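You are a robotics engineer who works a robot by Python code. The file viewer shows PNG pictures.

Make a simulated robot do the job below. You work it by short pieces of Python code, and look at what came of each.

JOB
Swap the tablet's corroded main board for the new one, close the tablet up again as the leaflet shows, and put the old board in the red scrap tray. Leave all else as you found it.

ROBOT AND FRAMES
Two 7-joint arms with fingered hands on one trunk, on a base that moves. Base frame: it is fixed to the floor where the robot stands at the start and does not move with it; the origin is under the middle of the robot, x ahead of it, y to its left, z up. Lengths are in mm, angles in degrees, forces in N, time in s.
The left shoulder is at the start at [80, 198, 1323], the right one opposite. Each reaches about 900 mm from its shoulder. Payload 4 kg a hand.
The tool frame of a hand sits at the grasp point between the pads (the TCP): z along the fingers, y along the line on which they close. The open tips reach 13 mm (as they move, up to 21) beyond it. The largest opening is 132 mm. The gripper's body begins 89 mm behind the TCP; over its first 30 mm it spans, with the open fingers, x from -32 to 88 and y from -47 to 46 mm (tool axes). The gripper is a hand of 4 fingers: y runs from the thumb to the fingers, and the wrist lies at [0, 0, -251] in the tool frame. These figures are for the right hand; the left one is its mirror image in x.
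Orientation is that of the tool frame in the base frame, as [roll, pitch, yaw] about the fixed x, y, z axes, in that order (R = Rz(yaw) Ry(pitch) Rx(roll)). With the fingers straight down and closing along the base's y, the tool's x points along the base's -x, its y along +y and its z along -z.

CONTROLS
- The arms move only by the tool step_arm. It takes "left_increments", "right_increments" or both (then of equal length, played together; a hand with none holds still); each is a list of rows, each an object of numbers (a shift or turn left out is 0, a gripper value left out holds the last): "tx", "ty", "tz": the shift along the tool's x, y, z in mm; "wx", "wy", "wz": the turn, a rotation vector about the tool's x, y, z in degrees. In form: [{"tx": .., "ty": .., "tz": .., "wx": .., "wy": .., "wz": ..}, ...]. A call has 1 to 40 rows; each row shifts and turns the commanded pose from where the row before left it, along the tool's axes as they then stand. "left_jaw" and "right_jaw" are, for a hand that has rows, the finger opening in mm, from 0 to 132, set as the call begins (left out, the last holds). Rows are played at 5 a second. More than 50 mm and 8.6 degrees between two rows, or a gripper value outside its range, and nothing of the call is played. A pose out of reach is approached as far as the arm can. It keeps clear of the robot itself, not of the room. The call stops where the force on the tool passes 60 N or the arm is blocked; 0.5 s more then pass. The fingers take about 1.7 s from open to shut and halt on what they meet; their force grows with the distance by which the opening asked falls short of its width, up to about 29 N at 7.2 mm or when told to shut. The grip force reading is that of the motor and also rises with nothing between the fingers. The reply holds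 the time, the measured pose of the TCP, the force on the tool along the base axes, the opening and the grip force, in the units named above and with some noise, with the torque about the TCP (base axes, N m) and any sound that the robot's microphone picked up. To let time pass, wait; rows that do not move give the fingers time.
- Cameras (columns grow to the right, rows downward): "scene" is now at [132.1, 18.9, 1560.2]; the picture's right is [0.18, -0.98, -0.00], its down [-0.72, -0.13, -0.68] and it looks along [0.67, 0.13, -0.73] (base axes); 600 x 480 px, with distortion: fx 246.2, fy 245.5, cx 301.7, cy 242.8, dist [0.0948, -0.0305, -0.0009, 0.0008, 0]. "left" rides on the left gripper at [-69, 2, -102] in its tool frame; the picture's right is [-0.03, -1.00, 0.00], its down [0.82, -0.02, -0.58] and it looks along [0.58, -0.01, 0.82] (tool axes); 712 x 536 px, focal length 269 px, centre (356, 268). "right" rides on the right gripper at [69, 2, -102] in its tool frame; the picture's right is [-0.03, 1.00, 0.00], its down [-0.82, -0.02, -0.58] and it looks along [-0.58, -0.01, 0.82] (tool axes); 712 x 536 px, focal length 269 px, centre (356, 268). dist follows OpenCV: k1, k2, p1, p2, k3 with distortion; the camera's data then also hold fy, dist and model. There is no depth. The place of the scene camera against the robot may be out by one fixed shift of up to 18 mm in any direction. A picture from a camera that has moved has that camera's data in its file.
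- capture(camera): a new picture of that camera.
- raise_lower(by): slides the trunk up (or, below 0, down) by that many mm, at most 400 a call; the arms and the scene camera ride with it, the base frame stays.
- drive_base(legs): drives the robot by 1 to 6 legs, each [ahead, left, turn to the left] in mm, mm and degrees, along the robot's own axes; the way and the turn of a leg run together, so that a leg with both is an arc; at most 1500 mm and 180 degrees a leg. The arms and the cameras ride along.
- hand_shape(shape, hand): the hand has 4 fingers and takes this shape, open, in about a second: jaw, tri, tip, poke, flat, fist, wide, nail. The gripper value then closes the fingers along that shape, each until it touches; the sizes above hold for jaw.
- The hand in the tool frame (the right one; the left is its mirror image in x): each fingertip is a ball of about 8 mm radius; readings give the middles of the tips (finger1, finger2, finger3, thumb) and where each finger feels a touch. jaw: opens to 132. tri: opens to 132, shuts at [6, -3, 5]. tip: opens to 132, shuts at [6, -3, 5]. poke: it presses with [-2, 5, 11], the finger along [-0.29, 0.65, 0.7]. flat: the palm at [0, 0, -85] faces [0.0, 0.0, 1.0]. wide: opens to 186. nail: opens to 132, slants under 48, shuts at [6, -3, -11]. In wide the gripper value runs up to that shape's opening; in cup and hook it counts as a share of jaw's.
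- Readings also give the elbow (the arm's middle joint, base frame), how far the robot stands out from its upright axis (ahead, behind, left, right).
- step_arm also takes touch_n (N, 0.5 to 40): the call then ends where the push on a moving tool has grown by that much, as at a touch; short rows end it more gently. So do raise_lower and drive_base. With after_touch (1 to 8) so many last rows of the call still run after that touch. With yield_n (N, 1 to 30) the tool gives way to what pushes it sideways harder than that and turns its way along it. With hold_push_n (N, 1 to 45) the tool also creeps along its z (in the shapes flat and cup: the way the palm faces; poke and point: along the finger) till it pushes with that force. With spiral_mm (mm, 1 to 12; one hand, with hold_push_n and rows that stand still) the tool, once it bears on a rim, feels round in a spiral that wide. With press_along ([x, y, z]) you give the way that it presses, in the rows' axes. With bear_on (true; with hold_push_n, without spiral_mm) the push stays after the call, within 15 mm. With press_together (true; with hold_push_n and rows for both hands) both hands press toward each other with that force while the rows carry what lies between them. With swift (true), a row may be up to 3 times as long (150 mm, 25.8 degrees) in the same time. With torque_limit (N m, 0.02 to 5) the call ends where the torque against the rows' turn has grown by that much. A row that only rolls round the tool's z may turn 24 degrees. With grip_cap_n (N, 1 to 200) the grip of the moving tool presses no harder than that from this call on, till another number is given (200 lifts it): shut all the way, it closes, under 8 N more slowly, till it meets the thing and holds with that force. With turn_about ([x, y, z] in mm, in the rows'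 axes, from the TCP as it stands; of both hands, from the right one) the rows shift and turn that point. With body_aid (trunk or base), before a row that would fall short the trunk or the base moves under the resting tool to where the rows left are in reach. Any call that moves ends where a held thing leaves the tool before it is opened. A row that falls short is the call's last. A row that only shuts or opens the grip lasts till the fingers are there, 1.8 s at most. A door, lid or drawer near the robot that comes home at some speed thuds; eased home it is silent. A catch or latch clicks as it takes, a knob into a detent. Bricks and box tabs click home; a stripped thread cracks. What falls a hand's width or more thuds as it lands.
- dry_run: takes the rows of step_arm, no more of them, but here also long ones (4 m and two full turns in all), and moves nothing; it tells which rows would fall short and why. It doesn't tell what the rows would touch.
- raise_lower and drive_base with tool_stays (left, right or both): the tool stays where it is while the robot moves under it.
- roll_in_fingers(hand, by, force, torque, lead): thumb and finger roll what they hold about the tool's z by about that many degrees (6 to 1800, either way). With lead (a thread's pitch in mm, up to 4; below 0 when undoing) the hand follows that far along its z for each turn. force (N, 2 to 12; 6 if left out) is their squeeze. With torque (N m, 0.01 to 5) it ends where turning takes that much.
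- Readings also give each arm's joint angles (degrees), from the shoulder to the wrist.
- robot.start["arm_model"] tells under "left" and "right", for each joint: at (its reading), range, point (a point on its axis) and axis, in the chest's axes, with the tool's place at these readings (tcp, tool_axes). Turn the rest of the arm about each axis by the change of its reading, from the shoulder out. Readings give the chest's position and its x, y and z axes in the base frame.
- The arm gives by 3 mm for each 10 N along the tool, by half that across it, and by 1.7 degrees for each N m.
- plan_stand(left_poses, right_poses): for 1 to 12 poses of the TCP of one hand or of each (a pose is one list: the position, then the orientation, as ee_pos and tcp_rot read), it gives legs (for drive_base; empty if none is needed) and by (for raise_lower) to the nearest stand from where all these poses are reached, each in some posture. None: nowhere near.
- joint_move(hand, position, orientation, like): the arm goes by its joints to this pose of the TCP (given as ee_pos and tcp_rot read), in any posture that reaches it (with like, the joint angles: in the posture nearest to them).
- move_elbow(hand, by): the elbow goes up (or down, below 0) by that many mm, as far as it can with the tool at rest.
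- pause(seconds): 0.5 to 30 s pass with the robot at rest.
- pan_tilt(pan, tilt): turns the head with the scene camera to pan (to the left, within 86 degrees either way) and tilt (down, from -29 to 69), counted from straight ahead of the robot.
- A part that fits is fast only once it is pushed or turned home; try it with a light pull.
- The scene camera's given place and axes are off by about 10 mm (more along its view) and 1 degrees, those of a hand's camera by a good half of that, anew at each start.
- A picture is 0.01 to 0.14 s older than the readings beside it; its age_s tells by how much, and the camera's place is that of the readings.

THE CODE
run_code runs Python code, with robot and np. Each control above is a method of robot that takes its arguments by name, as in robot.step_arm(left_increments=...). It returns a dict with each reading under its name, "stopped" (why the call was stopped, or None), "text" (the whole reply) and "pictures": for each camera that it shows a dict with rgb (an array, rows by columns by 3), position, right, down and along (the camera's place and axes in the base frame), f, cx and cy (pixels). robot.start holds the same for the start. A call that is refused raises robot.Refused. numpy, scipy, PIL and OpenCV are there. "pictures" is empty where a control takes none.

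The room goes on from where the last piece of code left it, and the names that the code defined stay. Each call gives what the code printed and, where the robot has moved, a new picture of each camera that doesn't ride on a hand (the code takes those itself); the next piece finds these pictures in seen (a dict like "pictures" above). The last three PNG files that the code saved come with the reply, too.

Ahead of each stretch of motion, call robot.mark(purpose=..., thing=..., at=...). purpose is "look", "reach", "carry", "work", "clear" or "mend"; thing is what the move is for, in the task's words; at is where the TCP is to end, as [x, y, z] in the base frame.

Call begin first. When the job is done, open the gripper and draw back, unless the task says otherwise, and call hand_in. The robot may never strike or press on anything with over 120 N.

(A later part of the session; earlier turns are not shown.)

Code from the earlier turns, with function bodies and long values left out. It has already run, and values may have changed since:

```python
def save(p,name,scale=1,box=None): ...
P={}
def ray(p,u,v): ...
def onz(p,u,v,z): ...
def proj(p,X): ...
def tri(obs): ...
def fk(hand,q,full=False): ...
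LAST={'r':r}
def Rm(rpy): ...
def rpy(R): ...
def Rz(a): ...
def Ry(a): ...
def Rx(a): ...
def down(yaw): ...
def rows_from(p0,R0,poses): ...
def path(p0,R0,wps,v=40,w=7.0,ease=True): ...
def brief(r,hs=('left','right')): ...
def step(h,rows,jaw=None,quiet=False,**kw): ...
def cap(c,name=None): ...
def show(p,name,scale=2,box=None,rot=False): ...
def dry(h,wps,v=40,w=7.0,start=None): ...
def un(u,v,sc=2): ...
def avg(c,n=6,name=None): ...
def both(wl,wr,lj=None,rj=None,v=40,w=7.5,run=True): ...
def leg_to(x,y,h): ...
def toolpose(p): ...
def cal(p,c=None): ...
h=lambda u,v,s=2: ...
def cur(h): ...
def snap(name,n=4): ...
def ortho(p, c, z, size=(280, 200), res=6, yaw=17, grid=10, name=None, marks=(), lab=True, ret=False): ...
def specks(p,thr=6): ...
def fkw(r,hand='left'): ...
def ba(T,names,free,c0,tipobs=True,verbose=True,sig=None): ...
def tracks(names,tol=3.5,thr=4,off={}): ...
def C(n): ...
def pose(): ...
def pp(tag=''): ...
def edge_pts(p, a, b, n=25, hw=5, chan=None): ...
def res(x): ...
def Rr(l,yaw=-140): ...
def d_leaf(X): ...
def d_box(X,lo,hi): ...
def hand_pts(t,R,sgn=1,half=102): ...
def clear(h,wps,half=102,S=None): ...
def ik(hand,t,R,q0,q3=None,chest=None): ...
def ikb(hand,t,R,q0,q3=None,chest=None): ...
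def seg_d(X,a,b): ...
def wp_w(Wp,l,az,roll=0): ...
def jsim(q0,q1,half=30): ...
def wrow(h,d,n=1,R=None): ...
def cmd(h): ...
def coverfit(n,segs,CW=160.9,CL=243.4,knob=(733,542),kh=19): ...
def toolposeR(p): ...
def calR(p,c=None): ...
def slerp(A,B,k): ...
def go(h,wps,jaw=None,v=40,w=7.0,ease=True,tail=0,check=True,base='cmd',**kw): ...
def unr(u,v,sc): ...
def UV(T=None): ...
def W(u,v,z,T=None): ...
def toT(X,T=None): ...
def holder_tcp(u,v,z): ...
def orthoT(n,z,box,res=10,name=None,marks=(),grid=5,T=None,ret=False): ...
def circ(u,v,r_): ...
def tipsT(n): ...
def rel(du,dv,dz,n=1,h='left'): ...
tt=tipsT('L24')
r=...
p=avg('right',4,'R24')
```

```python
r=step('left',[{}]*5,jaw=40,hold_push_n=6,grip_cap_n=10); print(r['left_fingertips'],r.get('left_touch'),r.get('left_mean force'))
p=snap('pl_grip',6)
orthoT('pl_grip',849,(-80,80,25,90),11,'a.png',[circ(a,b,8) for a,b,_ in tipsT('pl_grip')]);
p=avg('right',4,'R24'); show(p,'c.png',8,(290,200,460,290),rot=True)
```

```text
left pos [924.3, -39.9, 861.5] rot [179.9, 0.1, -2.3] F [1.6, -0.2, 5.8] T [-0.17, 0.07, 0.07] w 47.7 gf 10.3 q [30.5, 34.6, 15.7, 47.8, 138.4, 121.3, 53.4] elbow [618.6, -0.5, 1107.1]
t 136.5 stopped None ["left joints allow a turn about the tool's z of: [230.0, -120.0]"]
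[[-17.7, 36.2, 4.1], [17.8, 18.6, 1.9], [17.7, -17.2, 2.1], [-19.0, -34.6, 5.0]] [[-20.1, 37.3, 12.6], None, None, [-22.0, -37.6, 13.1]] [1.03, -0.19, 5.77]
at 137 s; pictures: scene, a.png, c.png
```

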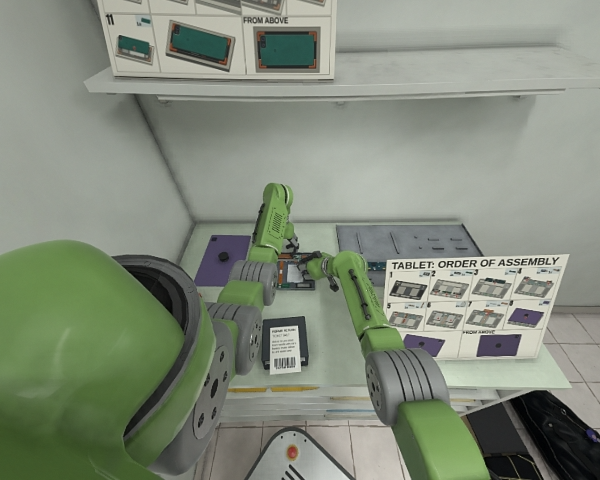

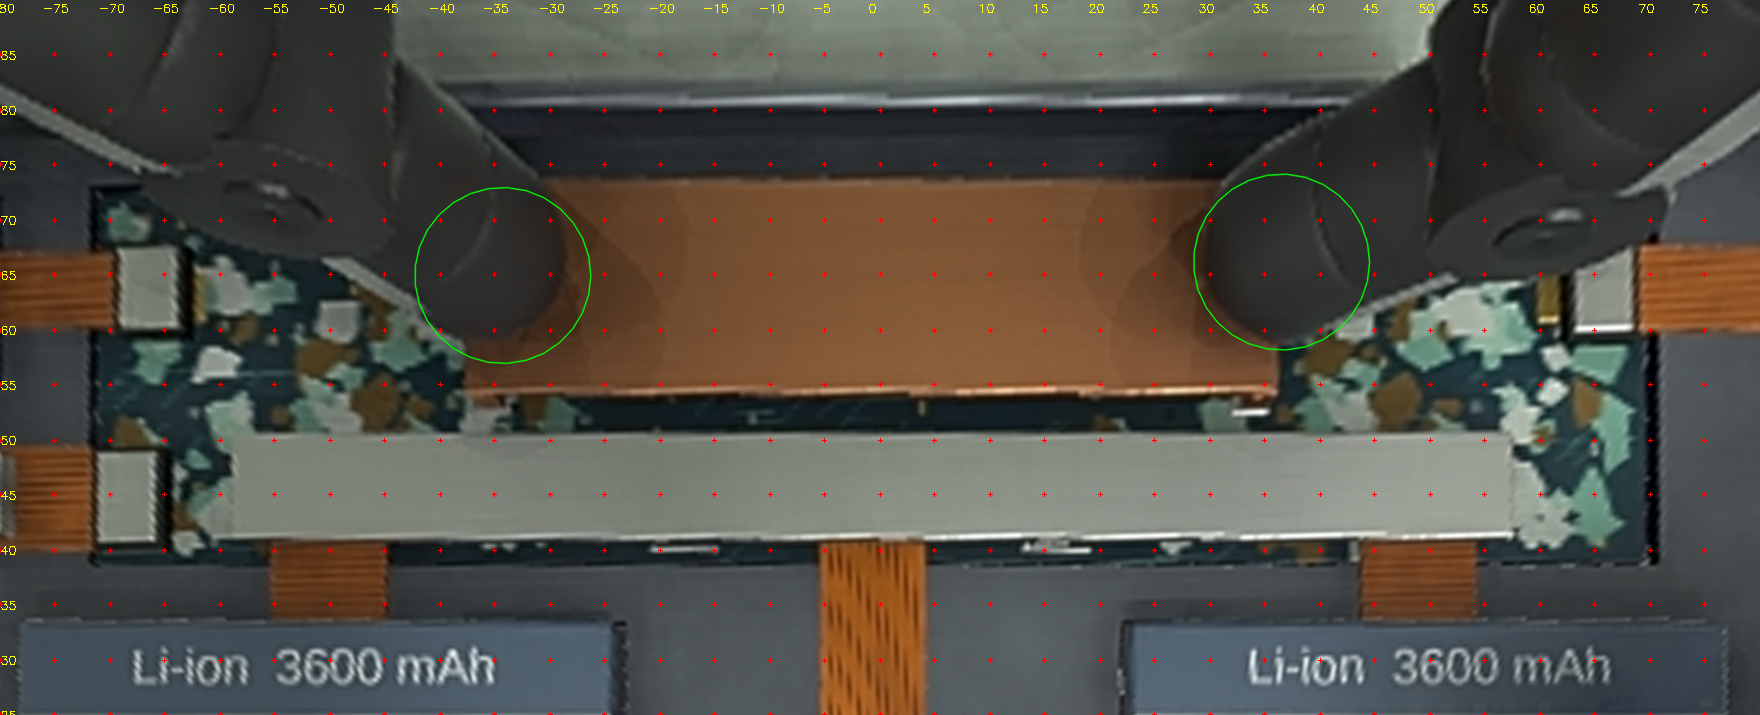

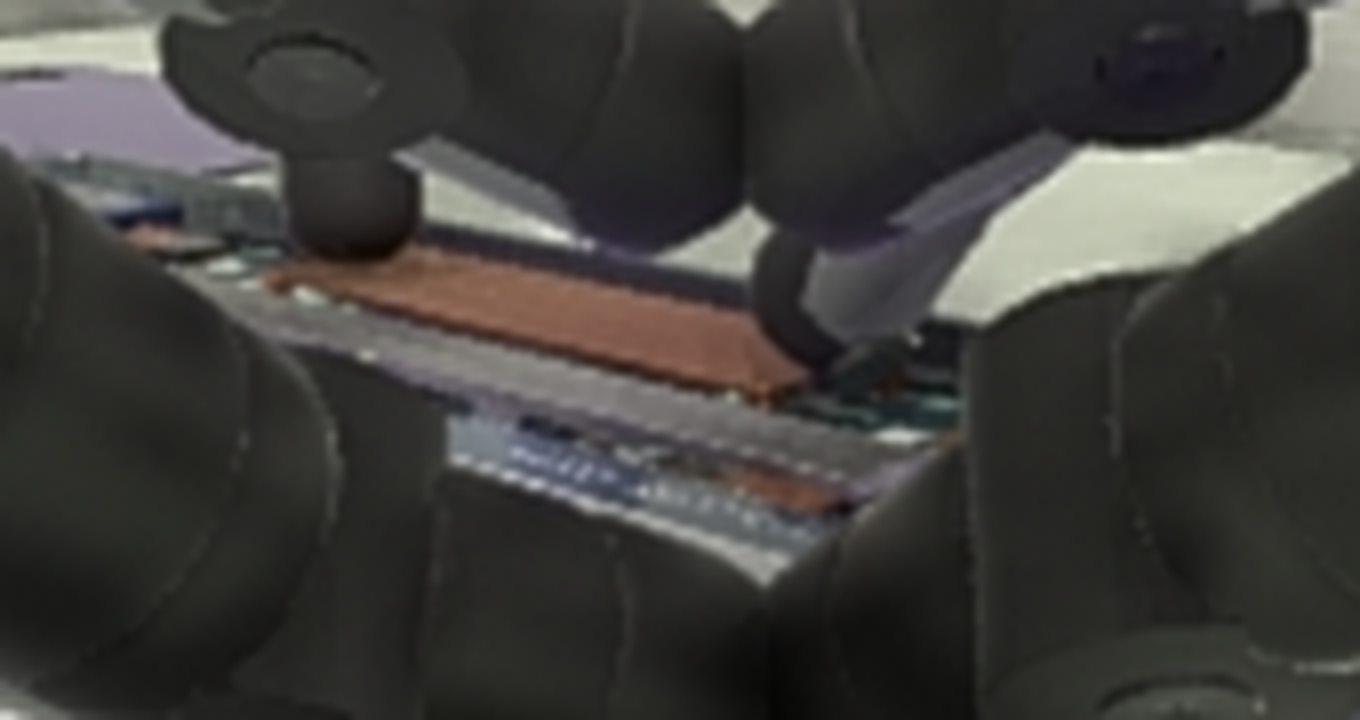

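```python
robot.mark(purpose="work",thing="copper plate",at=W(0,81,870).tolist())
r=step('left',rel(0,0,8,8)+[{}]*2,grip_cap_n=13); print(r['left_fingertips'],r.get('left_touch'),r.get('left_mean force'),r.get('right_mean force'))
p=snap('L25',4); orthoT('L25',849,(-80,80,25,90),11,'b.png');
p=avg('right',4,'R25'); show(p,'c.png',8,(290,200,460,290),rot=True)
```

```text
left pos [924.2, -37.6, 864.3] rot [-179.7, 0.1, -2.4] F [-0.2, -0.1, -0.4] T [-0.04, -0.01, -0.01] w 39.2 gf 0.1 q [30.4, 33.9, 16.5, 48.3, 137.3, 122.5, 52.7] elbow [618.4, 2.4, 1102.2]
t 138.6 stopped stopped in row 9 (left hand): the held thing left the tool; the commanded pose is now the measured one ["left joints allow a turn about the tool's z of: [230.0, -120.0]", 'heard: pop', 'stopped in row 9 (left hand): the held thing left the tool; the commanded pose is now the measured one']
[[-17.9, 27.2, 5.3], [18.0, 27.2, 5.0], [17.9, -28.7, 6.7], [-18.4, -26.7, 4.9]] None None None
at 139 s; pictures: scene, b.png, c.png
```

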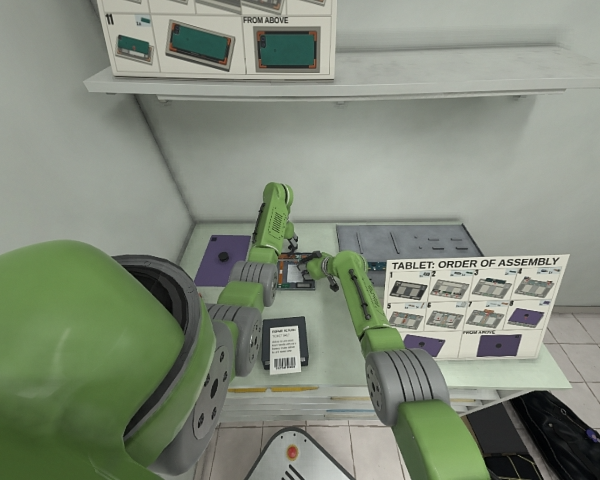

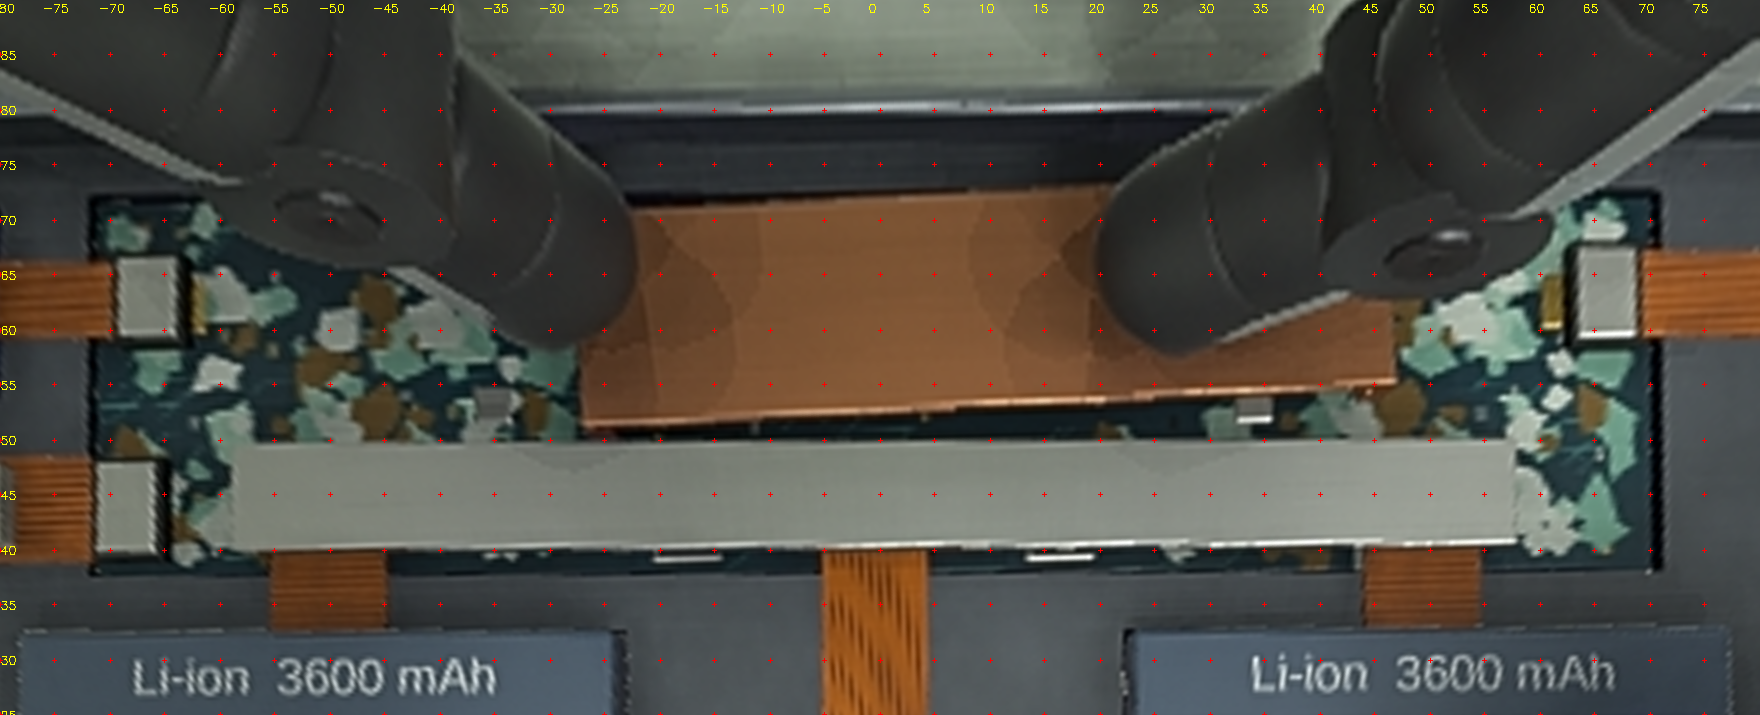

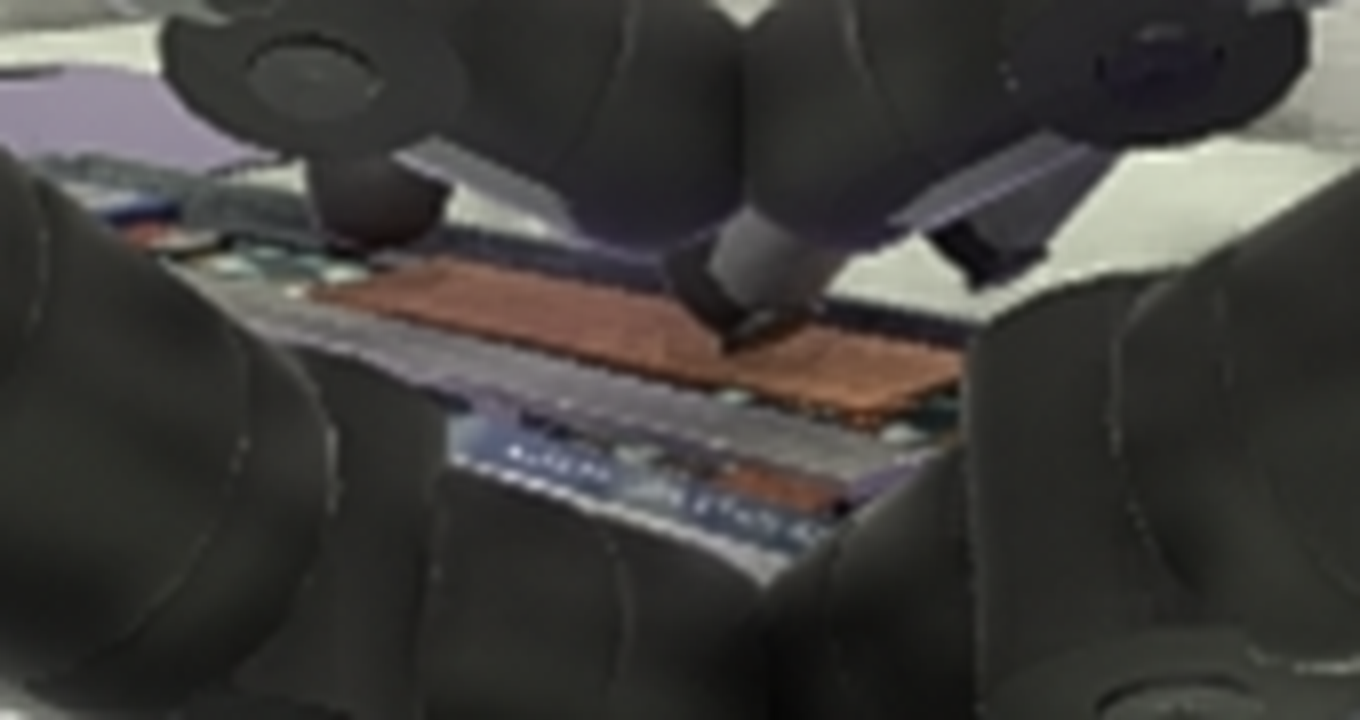

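```python
def move_rel(du,dv,dz,dyaw=0,about=(-18,0,13),n=3,h='left'):
    # shift the tool point 'about' by (du,dv,dz) in the tablet's axes and turn about the vertical through it
    t,R=cur(h); U,V=UV(); a=np.array(about,float); d=du*U+dv*V+np.array([0,0,dz]); poses=[]
    for k in np.arange(1,n+1)/n:
        Rk=Rz(dyaw*k)@R; poses.append((t+R@a+d*k-Rk@a,Rk))
    return rows_from(t,R,poses)
tt=tipsT('L25'); mid=(tt[0]+tt[3])/2; print(tt,mid,'pinch line angle',np.degrees(np.arctan2(tt[0,1]-tt[3,1],tt[0,0]-tt[3,0])))
robot.mark(purpose="mend",thing="copper plate",at=W(10,81,861).tolist())
r=step('left',move_rel(9.9-mid[0],63.2-mid[1],2.5,3.0,n=5)+[{}],jaw=66)
p=snap('L26',4); tt=tipsT('L26'); print(tt)
orthoT('L26',848.5,(-80,80,25,90),11,'a.png',[circ(a,b,8) for a,b,_ in tt]);
```

```text
[[ 26.92  63.95 856.85]
 [ 26.96  99.85 857.05]
 [-28.95  99.8  855.59]
 [-26.98  63.5  857.48]] [ -0.03  63.73 857.16] pinch line angle 0.474415256120168
left pos [924.6, -46.9, 866.0] rot [-179.7, 0.3, 0.4] F [0.2, 0.1, 0.1] T [0.0, -0.01, -0.02] w 65.7 gf 0.1 q [29.4, 34.6, 16.1, 48.1, 137.2, 122.9, 56.3] elbow [617.0, -2.6, 1108.0]
t 140.2 stopped None ["left joints allow a turn about the tool's z of: [240.0, -110.0]"]
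[[ 51.11  66.15 859.36]
 [ 49.14 102.8  859.21]
 [-33.03  98.23 858.99]
 [-30.95  61.5  860.44]]
at 140 s; pictures: scene, a.png
```

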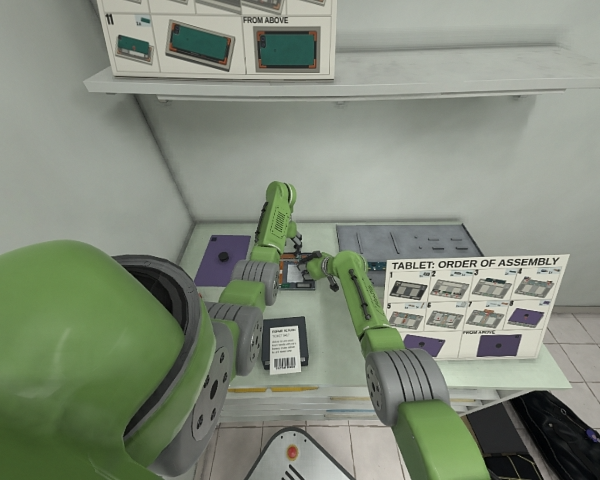

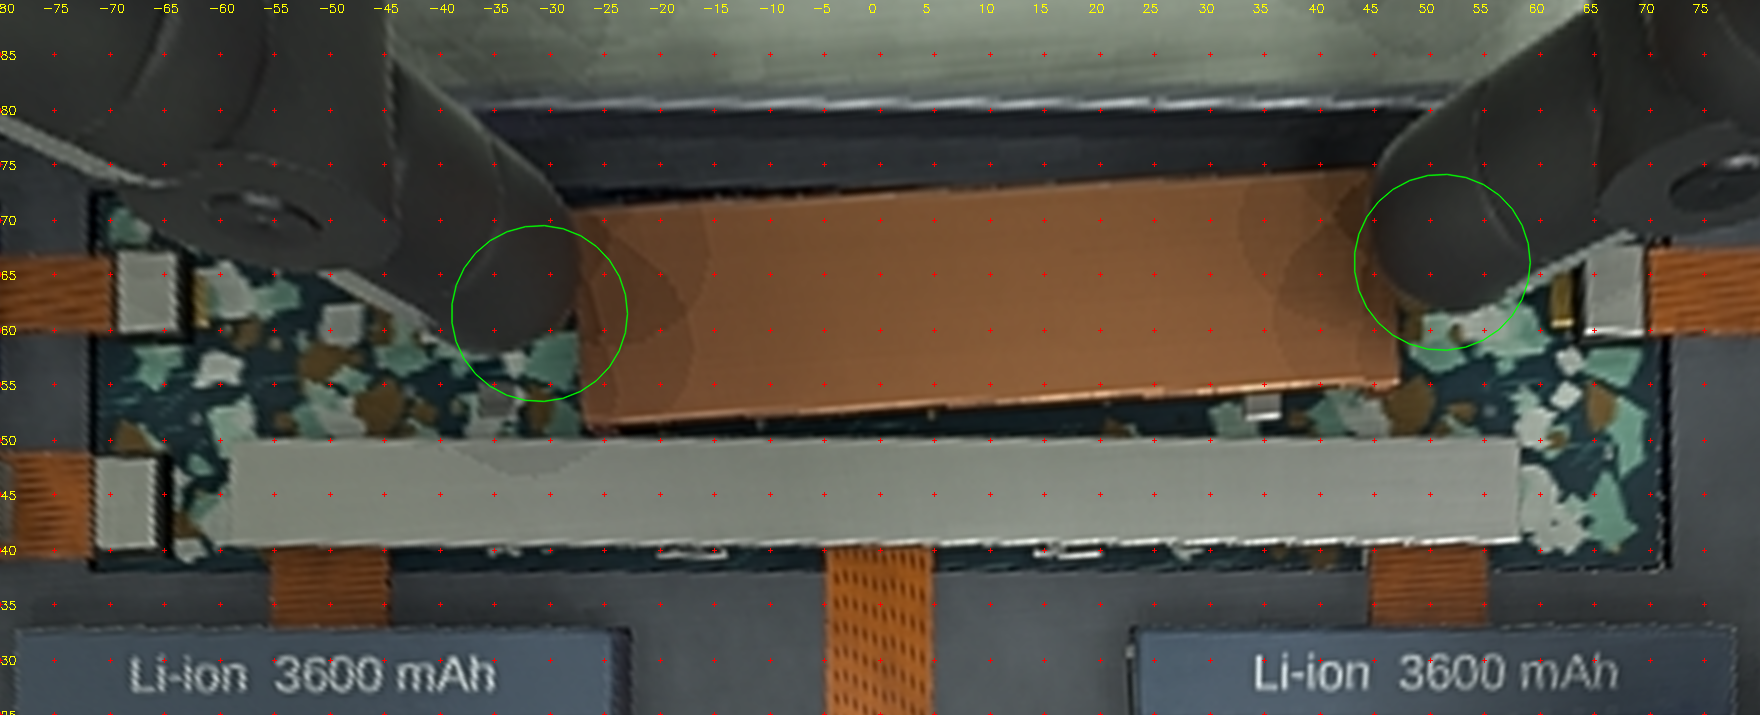

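```python
rows=move_rel(-0.5,-0.4,-3,0,n=2); rows[0]['wx']=-0.7
r=step('left',rows+[{}]*3,hold_push_n=4); print(r['left_fingertips'],r.get('left_touch'))
r=step('left',[{}]*8,jaw=40,hold_push_n=5,grip_cap_n=6); print(r['left_fingertips'],r.get('left_touch'),r.get('left_mean force'))
p=snap('pl_grip2',6)
orthoT('pl_grip2',848.5,(-80,80,25,90),11,'a.png',[circ(a,b,8) for a,b,_ in tipsT('pl_grip2')]);
if r['left_grip_force']>3 and r['stopped'] is None:
    robot.mark(purpose="carry",thing="copper plate",at=W(10,81,875).tolist())
    r=step('left',rel(0,0,4,2)+rel(0,0,12,3)); print(r['left_fingertips'],r.get('left_touch'))
    p=snap('pl_up',6); orthoT('pl_up',toolpose(p)[0][2]-13,(-80,80,25,90),11,'b.png');
p=avg('right',4,'R26'); show(p,'c.png',8,(290,200,460,290),rot=True)
```

```text
left pos [923.2, -47.9, 858.6] rot [179.7, -0.2, 0.5] F [-0.5, -0.4, 3.6] T [-0.01, 0.09, 0.02] w 66.3 gf 0.0 q [29.7, 34.3, 15.4, 48.6, 138.7, 121.1, 57.1] elbow [614.8, -3.7, 1105.6]
t 141.5 stopped None ["left joints allow a turn about the tool's z of: [240.0, -110.0]"]
[[-18.3, 41.1, 5.1], [18.4, 40.9, 5.1], [17.8, -41.4, 5.8], [-19.0, -41.1, 4.5]] [[-17.5, 38.9, 11.7], None, None, [-19.2, -37.8, 10.5]]
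left pos [924.3, -48.2, 859.7] rot [179.5, -0.3, 0.5] F [-1.4, -0.2, 4.7] T [-0.05, 0.12, 0.0] w 49.1 gf 5.8 q [29.8, 34.5, 15.4, 48.5, 138.8, 121.2, 57.1] elbow [616.9, -1.4, 1103.7]
t 143.3 stopped None ["left joints allow a turn about the tool's z of: [240.0, -110.0]"]
[[-18.7, 34.7, 4.1], [17.8, 23.0, 4.9], [17.7, -23.5, 3.6], [-19.2, -36.0, 5.1]] [[-15.6, 36.3, 12.6], None, None, [-16.3, -38.3, 11.8]] [0.03, -0.61, 5.11]
left pos [921.1, -46.9, 865.8] rot [179.6, -0.2, 0.6] F [0.1, -0.1, 0.3] T [-0.03, 0.0, -0.03] w 39.2 gf 0.1 q [29.7, 33.3, 16.8, 49.5, 137.5, 123.2, 56.0] elbow [616.8, -2.0, 1102.2]
t 144.6 stopped stopped in row 5 (left hand): the held thing left the tool; the commanded pose is now the measured one ["left joints allow a turn about the tool's z of: [240.0, -110.0]", 'stopped in row 5 (left hand): the held thing left the tool; the commanded pose is now the measured one']
[[-17.8, 27.8, 4.2], [18.0, 27.9, 5.2], [18.2, -27.0, 4.5], [-19.3, -28.0, 4.5]] None
at 145 s; pictures: scene, a.png, b.png, c.png
```

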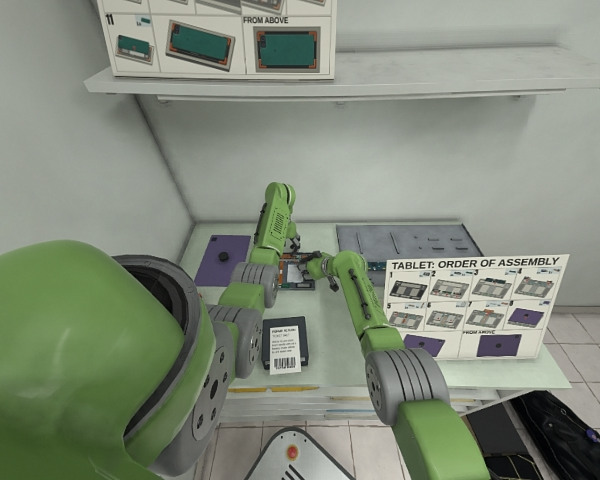

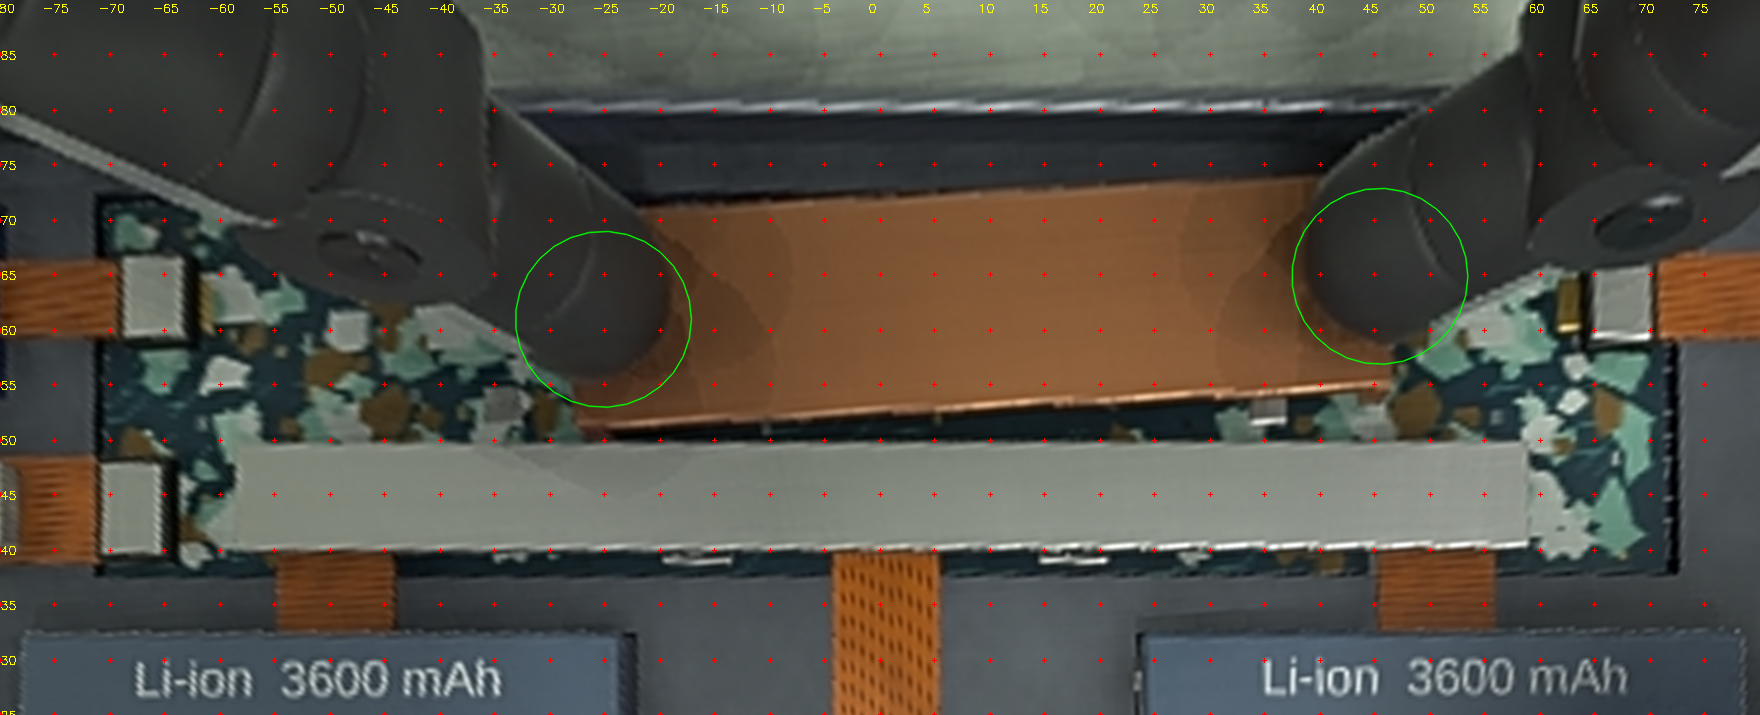

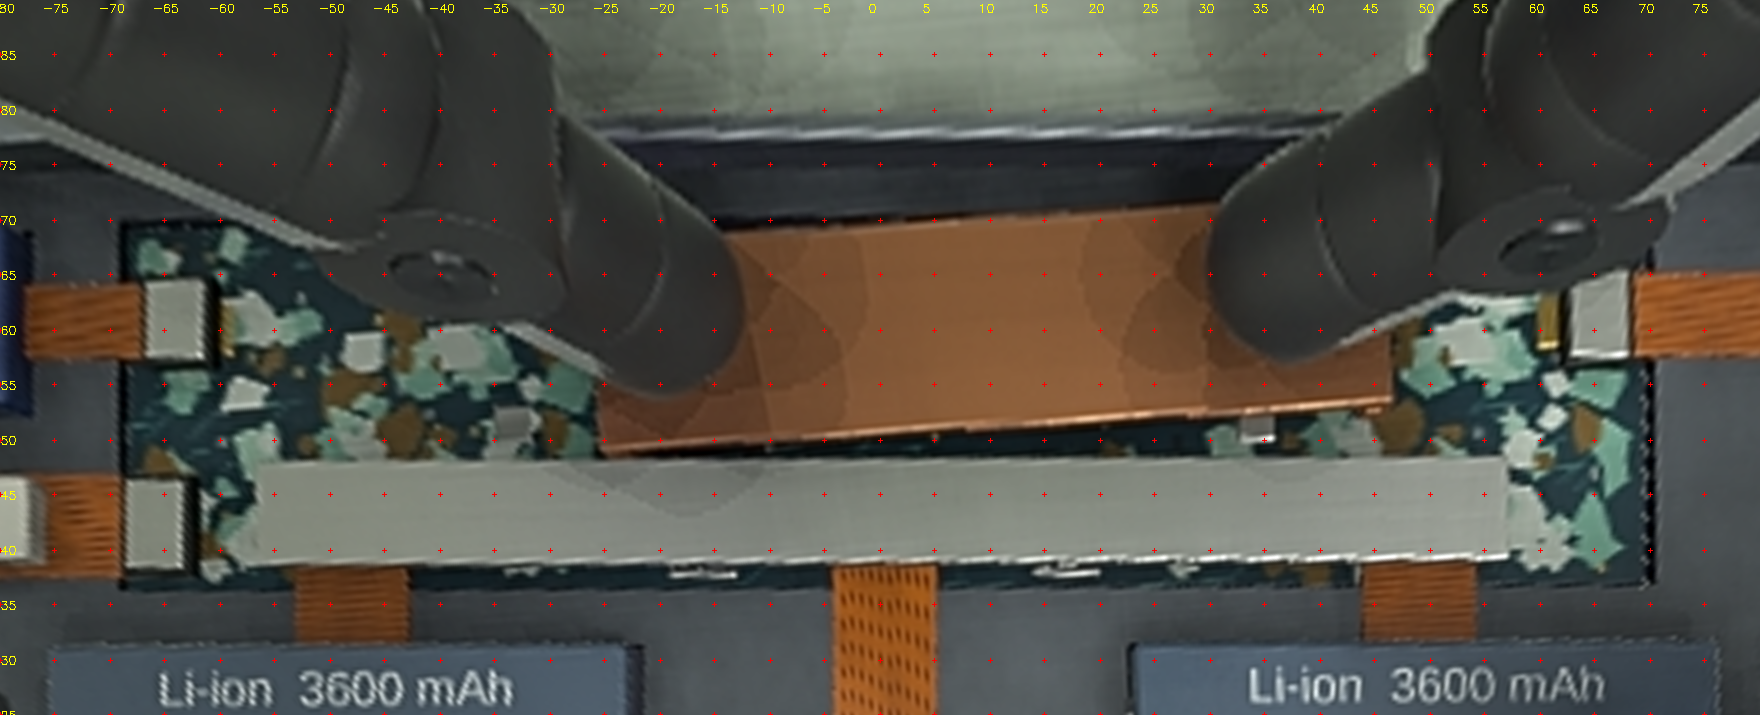

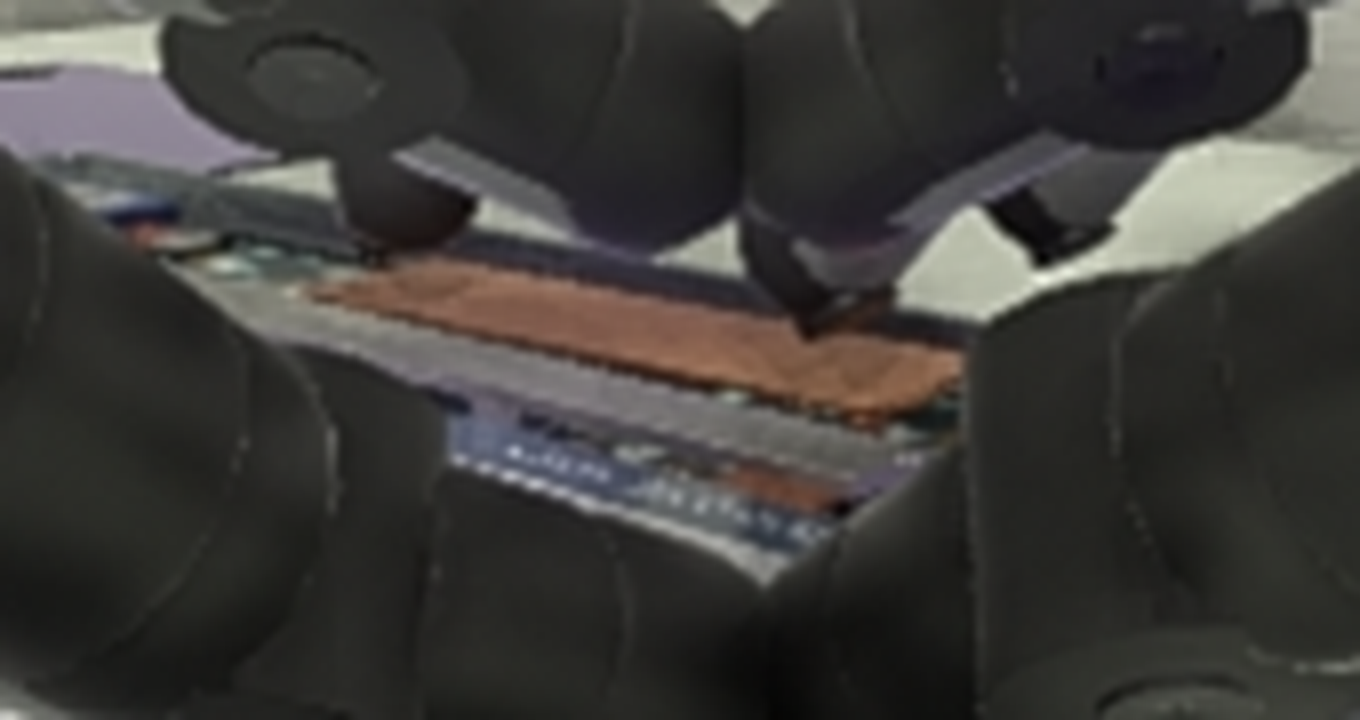

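```python
robot.mark(purpose="mend",thing="copper plate",at=W(10,81,856).tolist())
r=robot.hand_shape(shape='nail',hand='left'); LAST['r']=r
r=step('left',[{}]*3+rel(0,0,-4,2),jaw=66,grip_cap_n=200); print(r['left_fingertips'])
p=snap('L27',4); tt=tipsT('L27'); print(tt,(tt[0]+tt[3])/2)
orthoT('L27',848.3,(-80,80,25,90),11,'a.png',[circ(a,b,8) for a,b,_ in tt]);
p=avg('right',4,'R27'); show(p,'c.png',8,(290,200,460,290),rot=True)
```

```text
left pos [923.1, -47.1, 862.7] rot [179.6, -0.2, 0.6] F [0.6, 0.1, -0.5] T [-0.02, 0.01, -0.01] w 66.2 gf 0.1 q [29.6, 33.7, 16.1, 49.1, 138.1, 122.1, 56.7] elbow [616.7, -3.1, 1101.9]
t 148.2 stopped None ["left joints allow a turn about the tool's z of: [240.0, -110.0]"]
[[-18.4, 41.3, 2.1], [18.3, 41.0, 2.6], [18.0, -41.1, 1.9], [-17.8, -41.5, 1.3]]
[[ 51.54  64.02 860.56]
 [ 49.46 100.66 860.12]
 [-32.53  96.39 860.48]
 [-31.2   60.61 861.01]] [ 10.17  62.31 860.78]
at 148 s; pictures: scene, a.png, c.png
```

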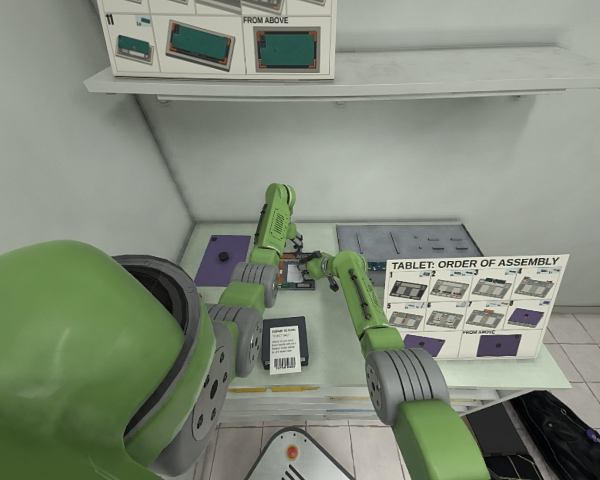

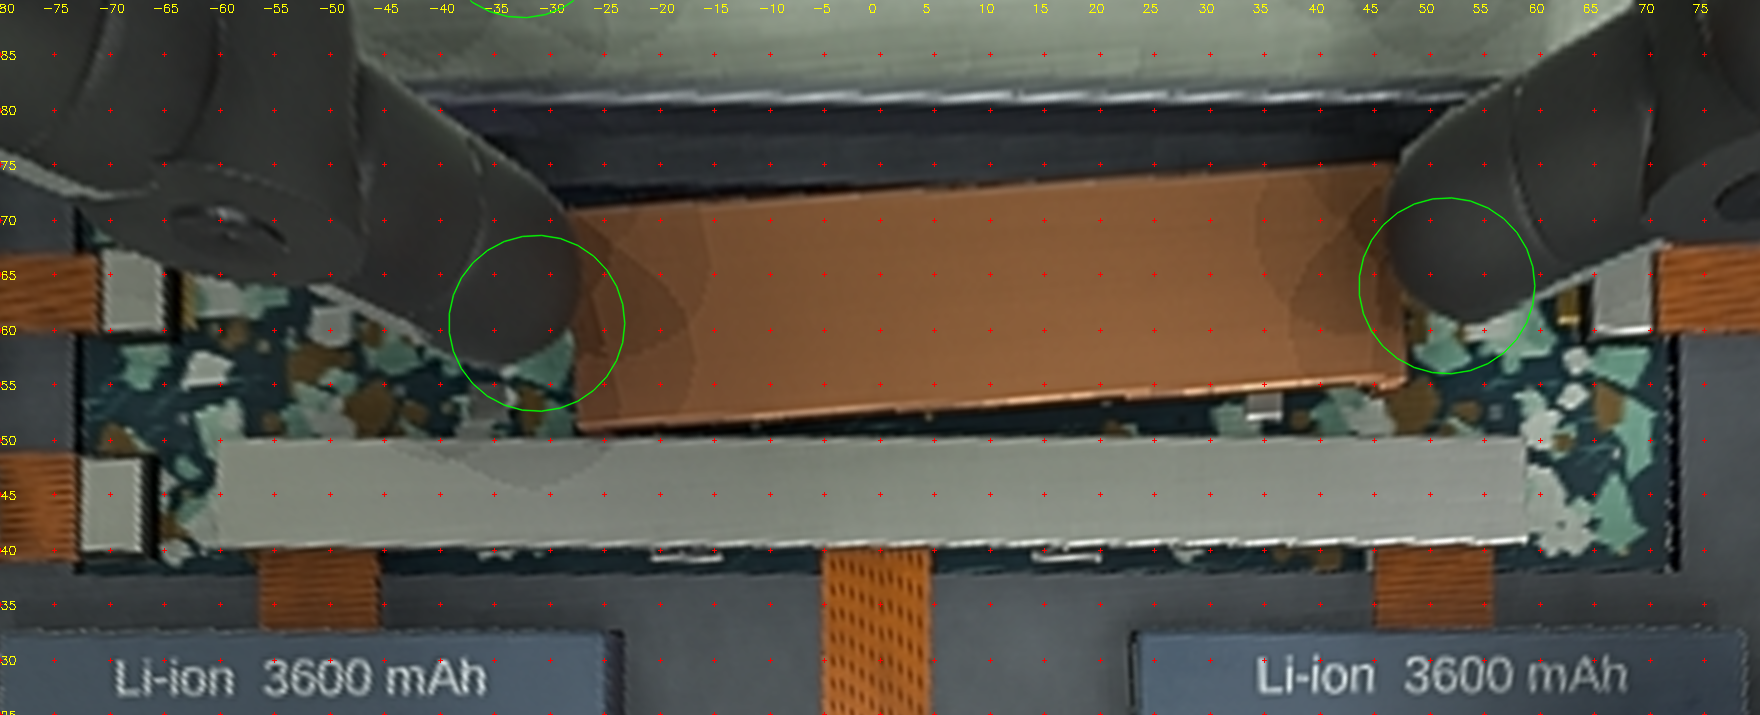

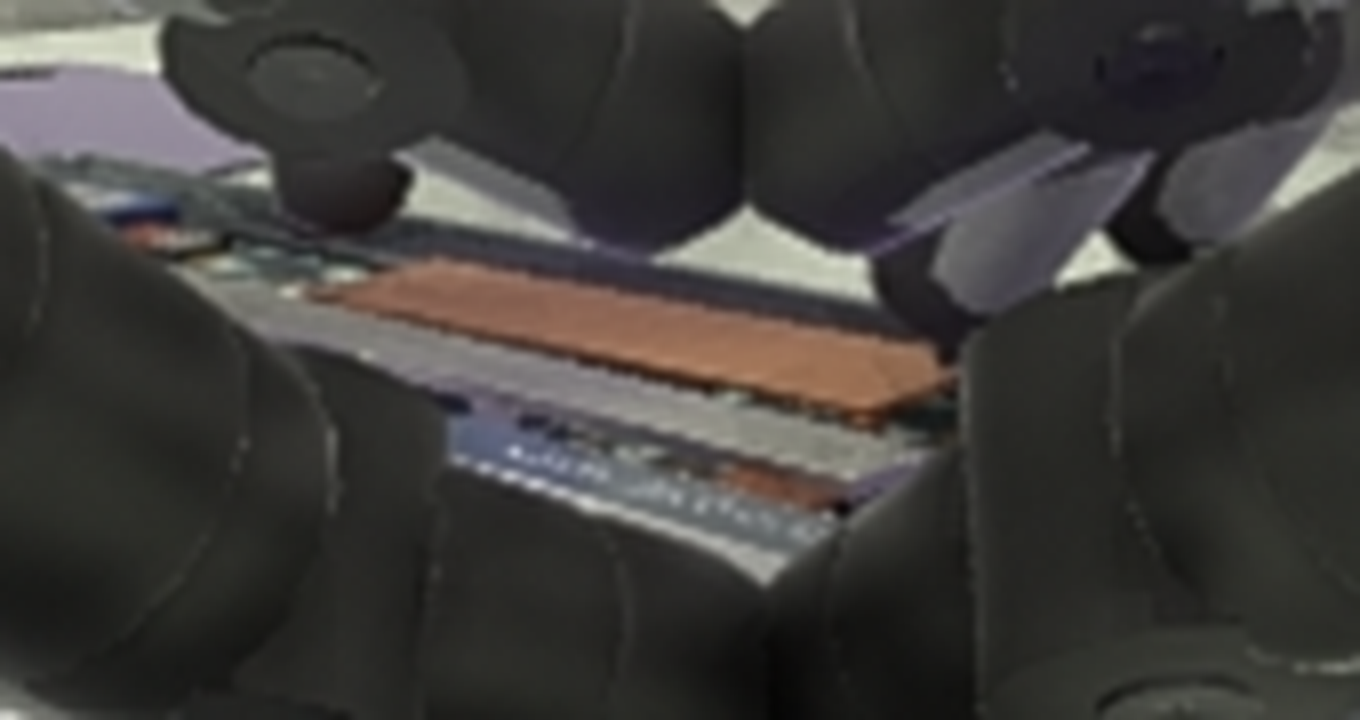

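```python
snap('L28'); avg('right',4,'R28')
show(P['L28'],'a.png',2)
show(P['R28'],'b.png',6,(290,200,460,290),rot=True)
orthoT('L18',846,(-130,130,-90,90),5,'c.png',grid=20)
```

```text
at 148 s; pictures: a.png, b.png, c.png
```

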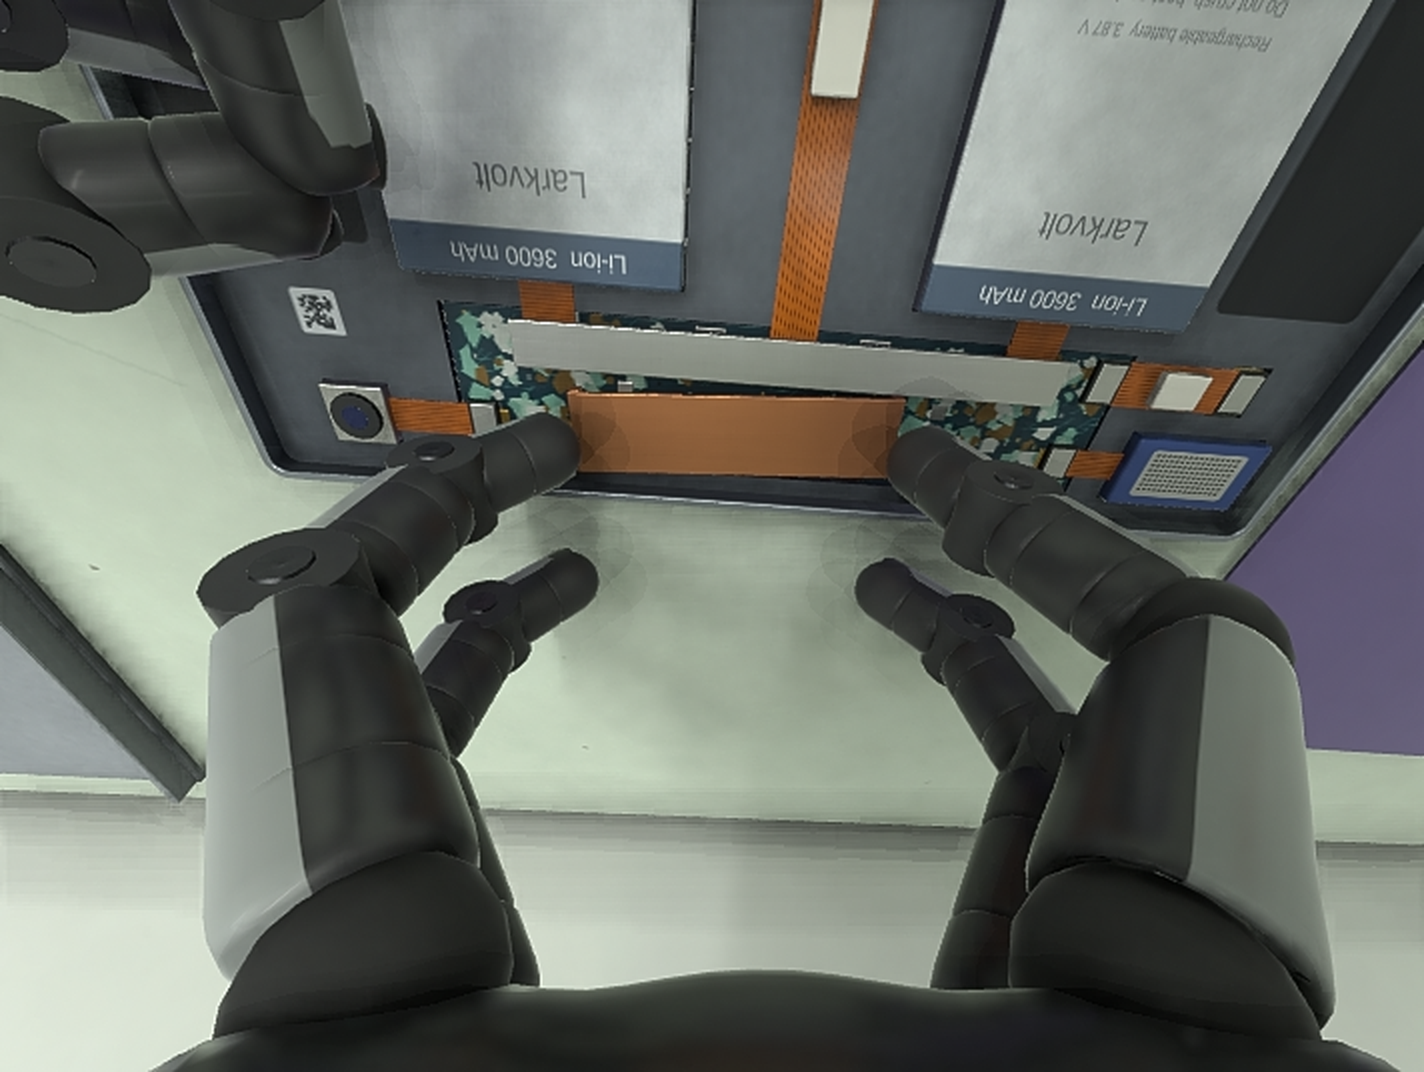

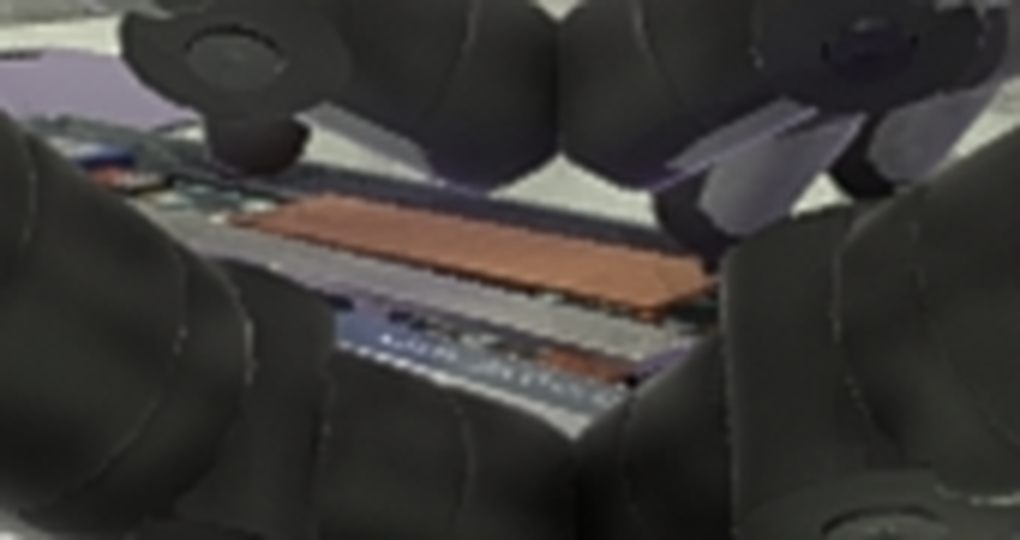

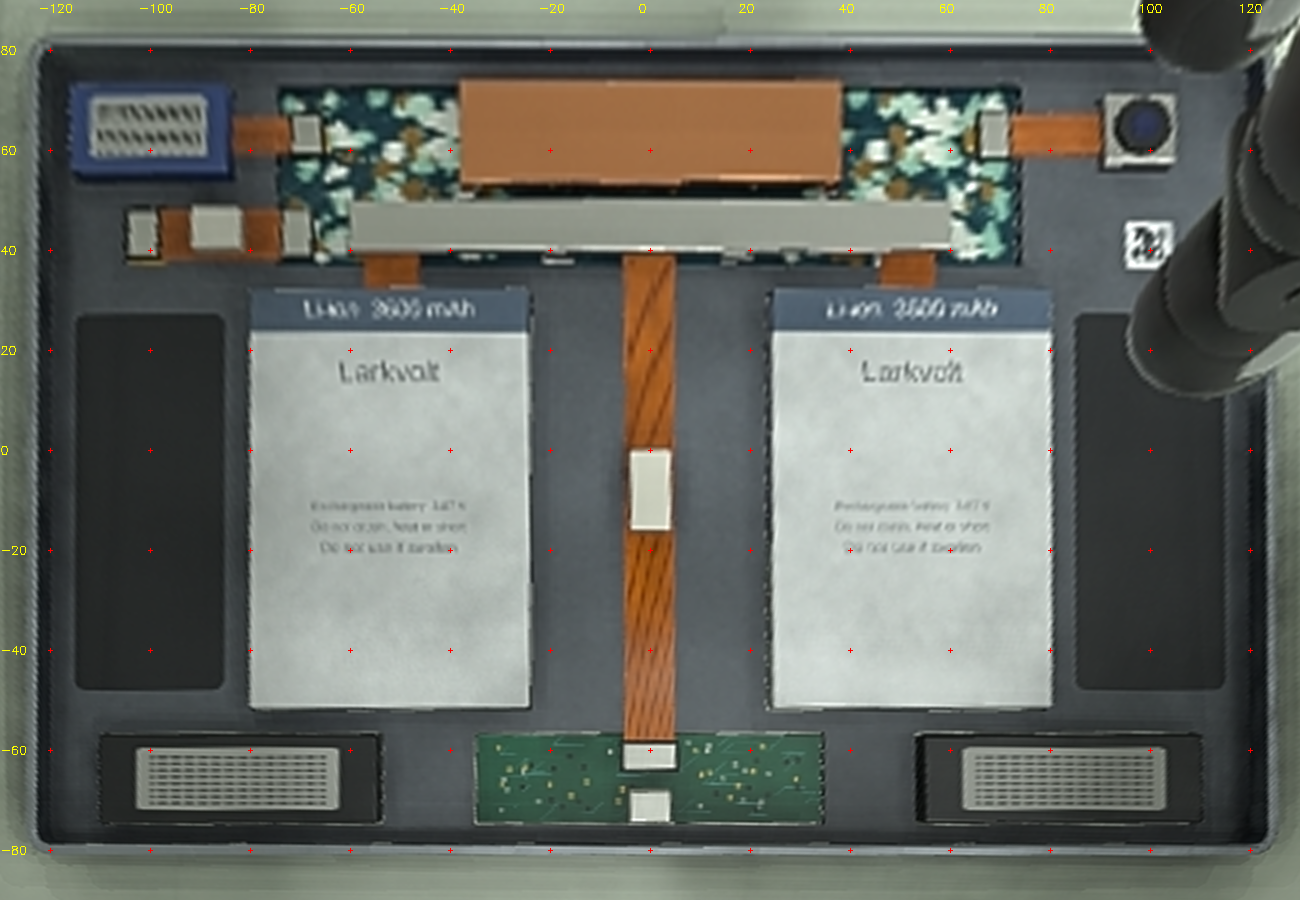

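```python
robot.mark(purpose="reach",thing="copper plate",at=[923.9,-47.1,856])
rows=rel(-0.2,0.8,-3.0,1)+[{}]*6
r=step('left',rows,hold_push_n=11)
print(r['left_fingertips'],r.get('left_touch'))
snap('L29'); avg('right',4,'R29')
print(tipsT('L29'))
show(P['L29'],'a.png',4,(230,160,510,300))
show(P['R29'],'b.png',6,(290,200,460,290),rot=True)
```

```text
left pos [924.0, -48.9, 855.6] rot [179.9, -0.2, 0.6] F [-1.6, -0.2, 10.6] T [0.15, 0.24, 0.04] w 66.2 gf 0.1 q [29.5, 35.2, 14.2, 47.7, 139.4, 119.5, 58.3] elbow [618.8, -3.1, 1105.2]
t 150.1 stopped None ["left joints allow a turn about the tool's z of: [240.0, -110.0]"]
[[-17.5, 41.5, 0.9], [18.3, 41.0, 2.6], [18.0, -41.1, 1.9], [-19.1, -40.7, 0.3]] [[-19.4, 40.1, 8.4], None, None, [-19.1, -38.7, 6.6]]
[[ 52.33  65.86 853.99]
 [ 50.06 101.6  852.38]
 [-31.92  97.24 852.95]
 [-29.7   60.21 854.46]]
at 150 s; pictures: scene, a.png, b.png
```

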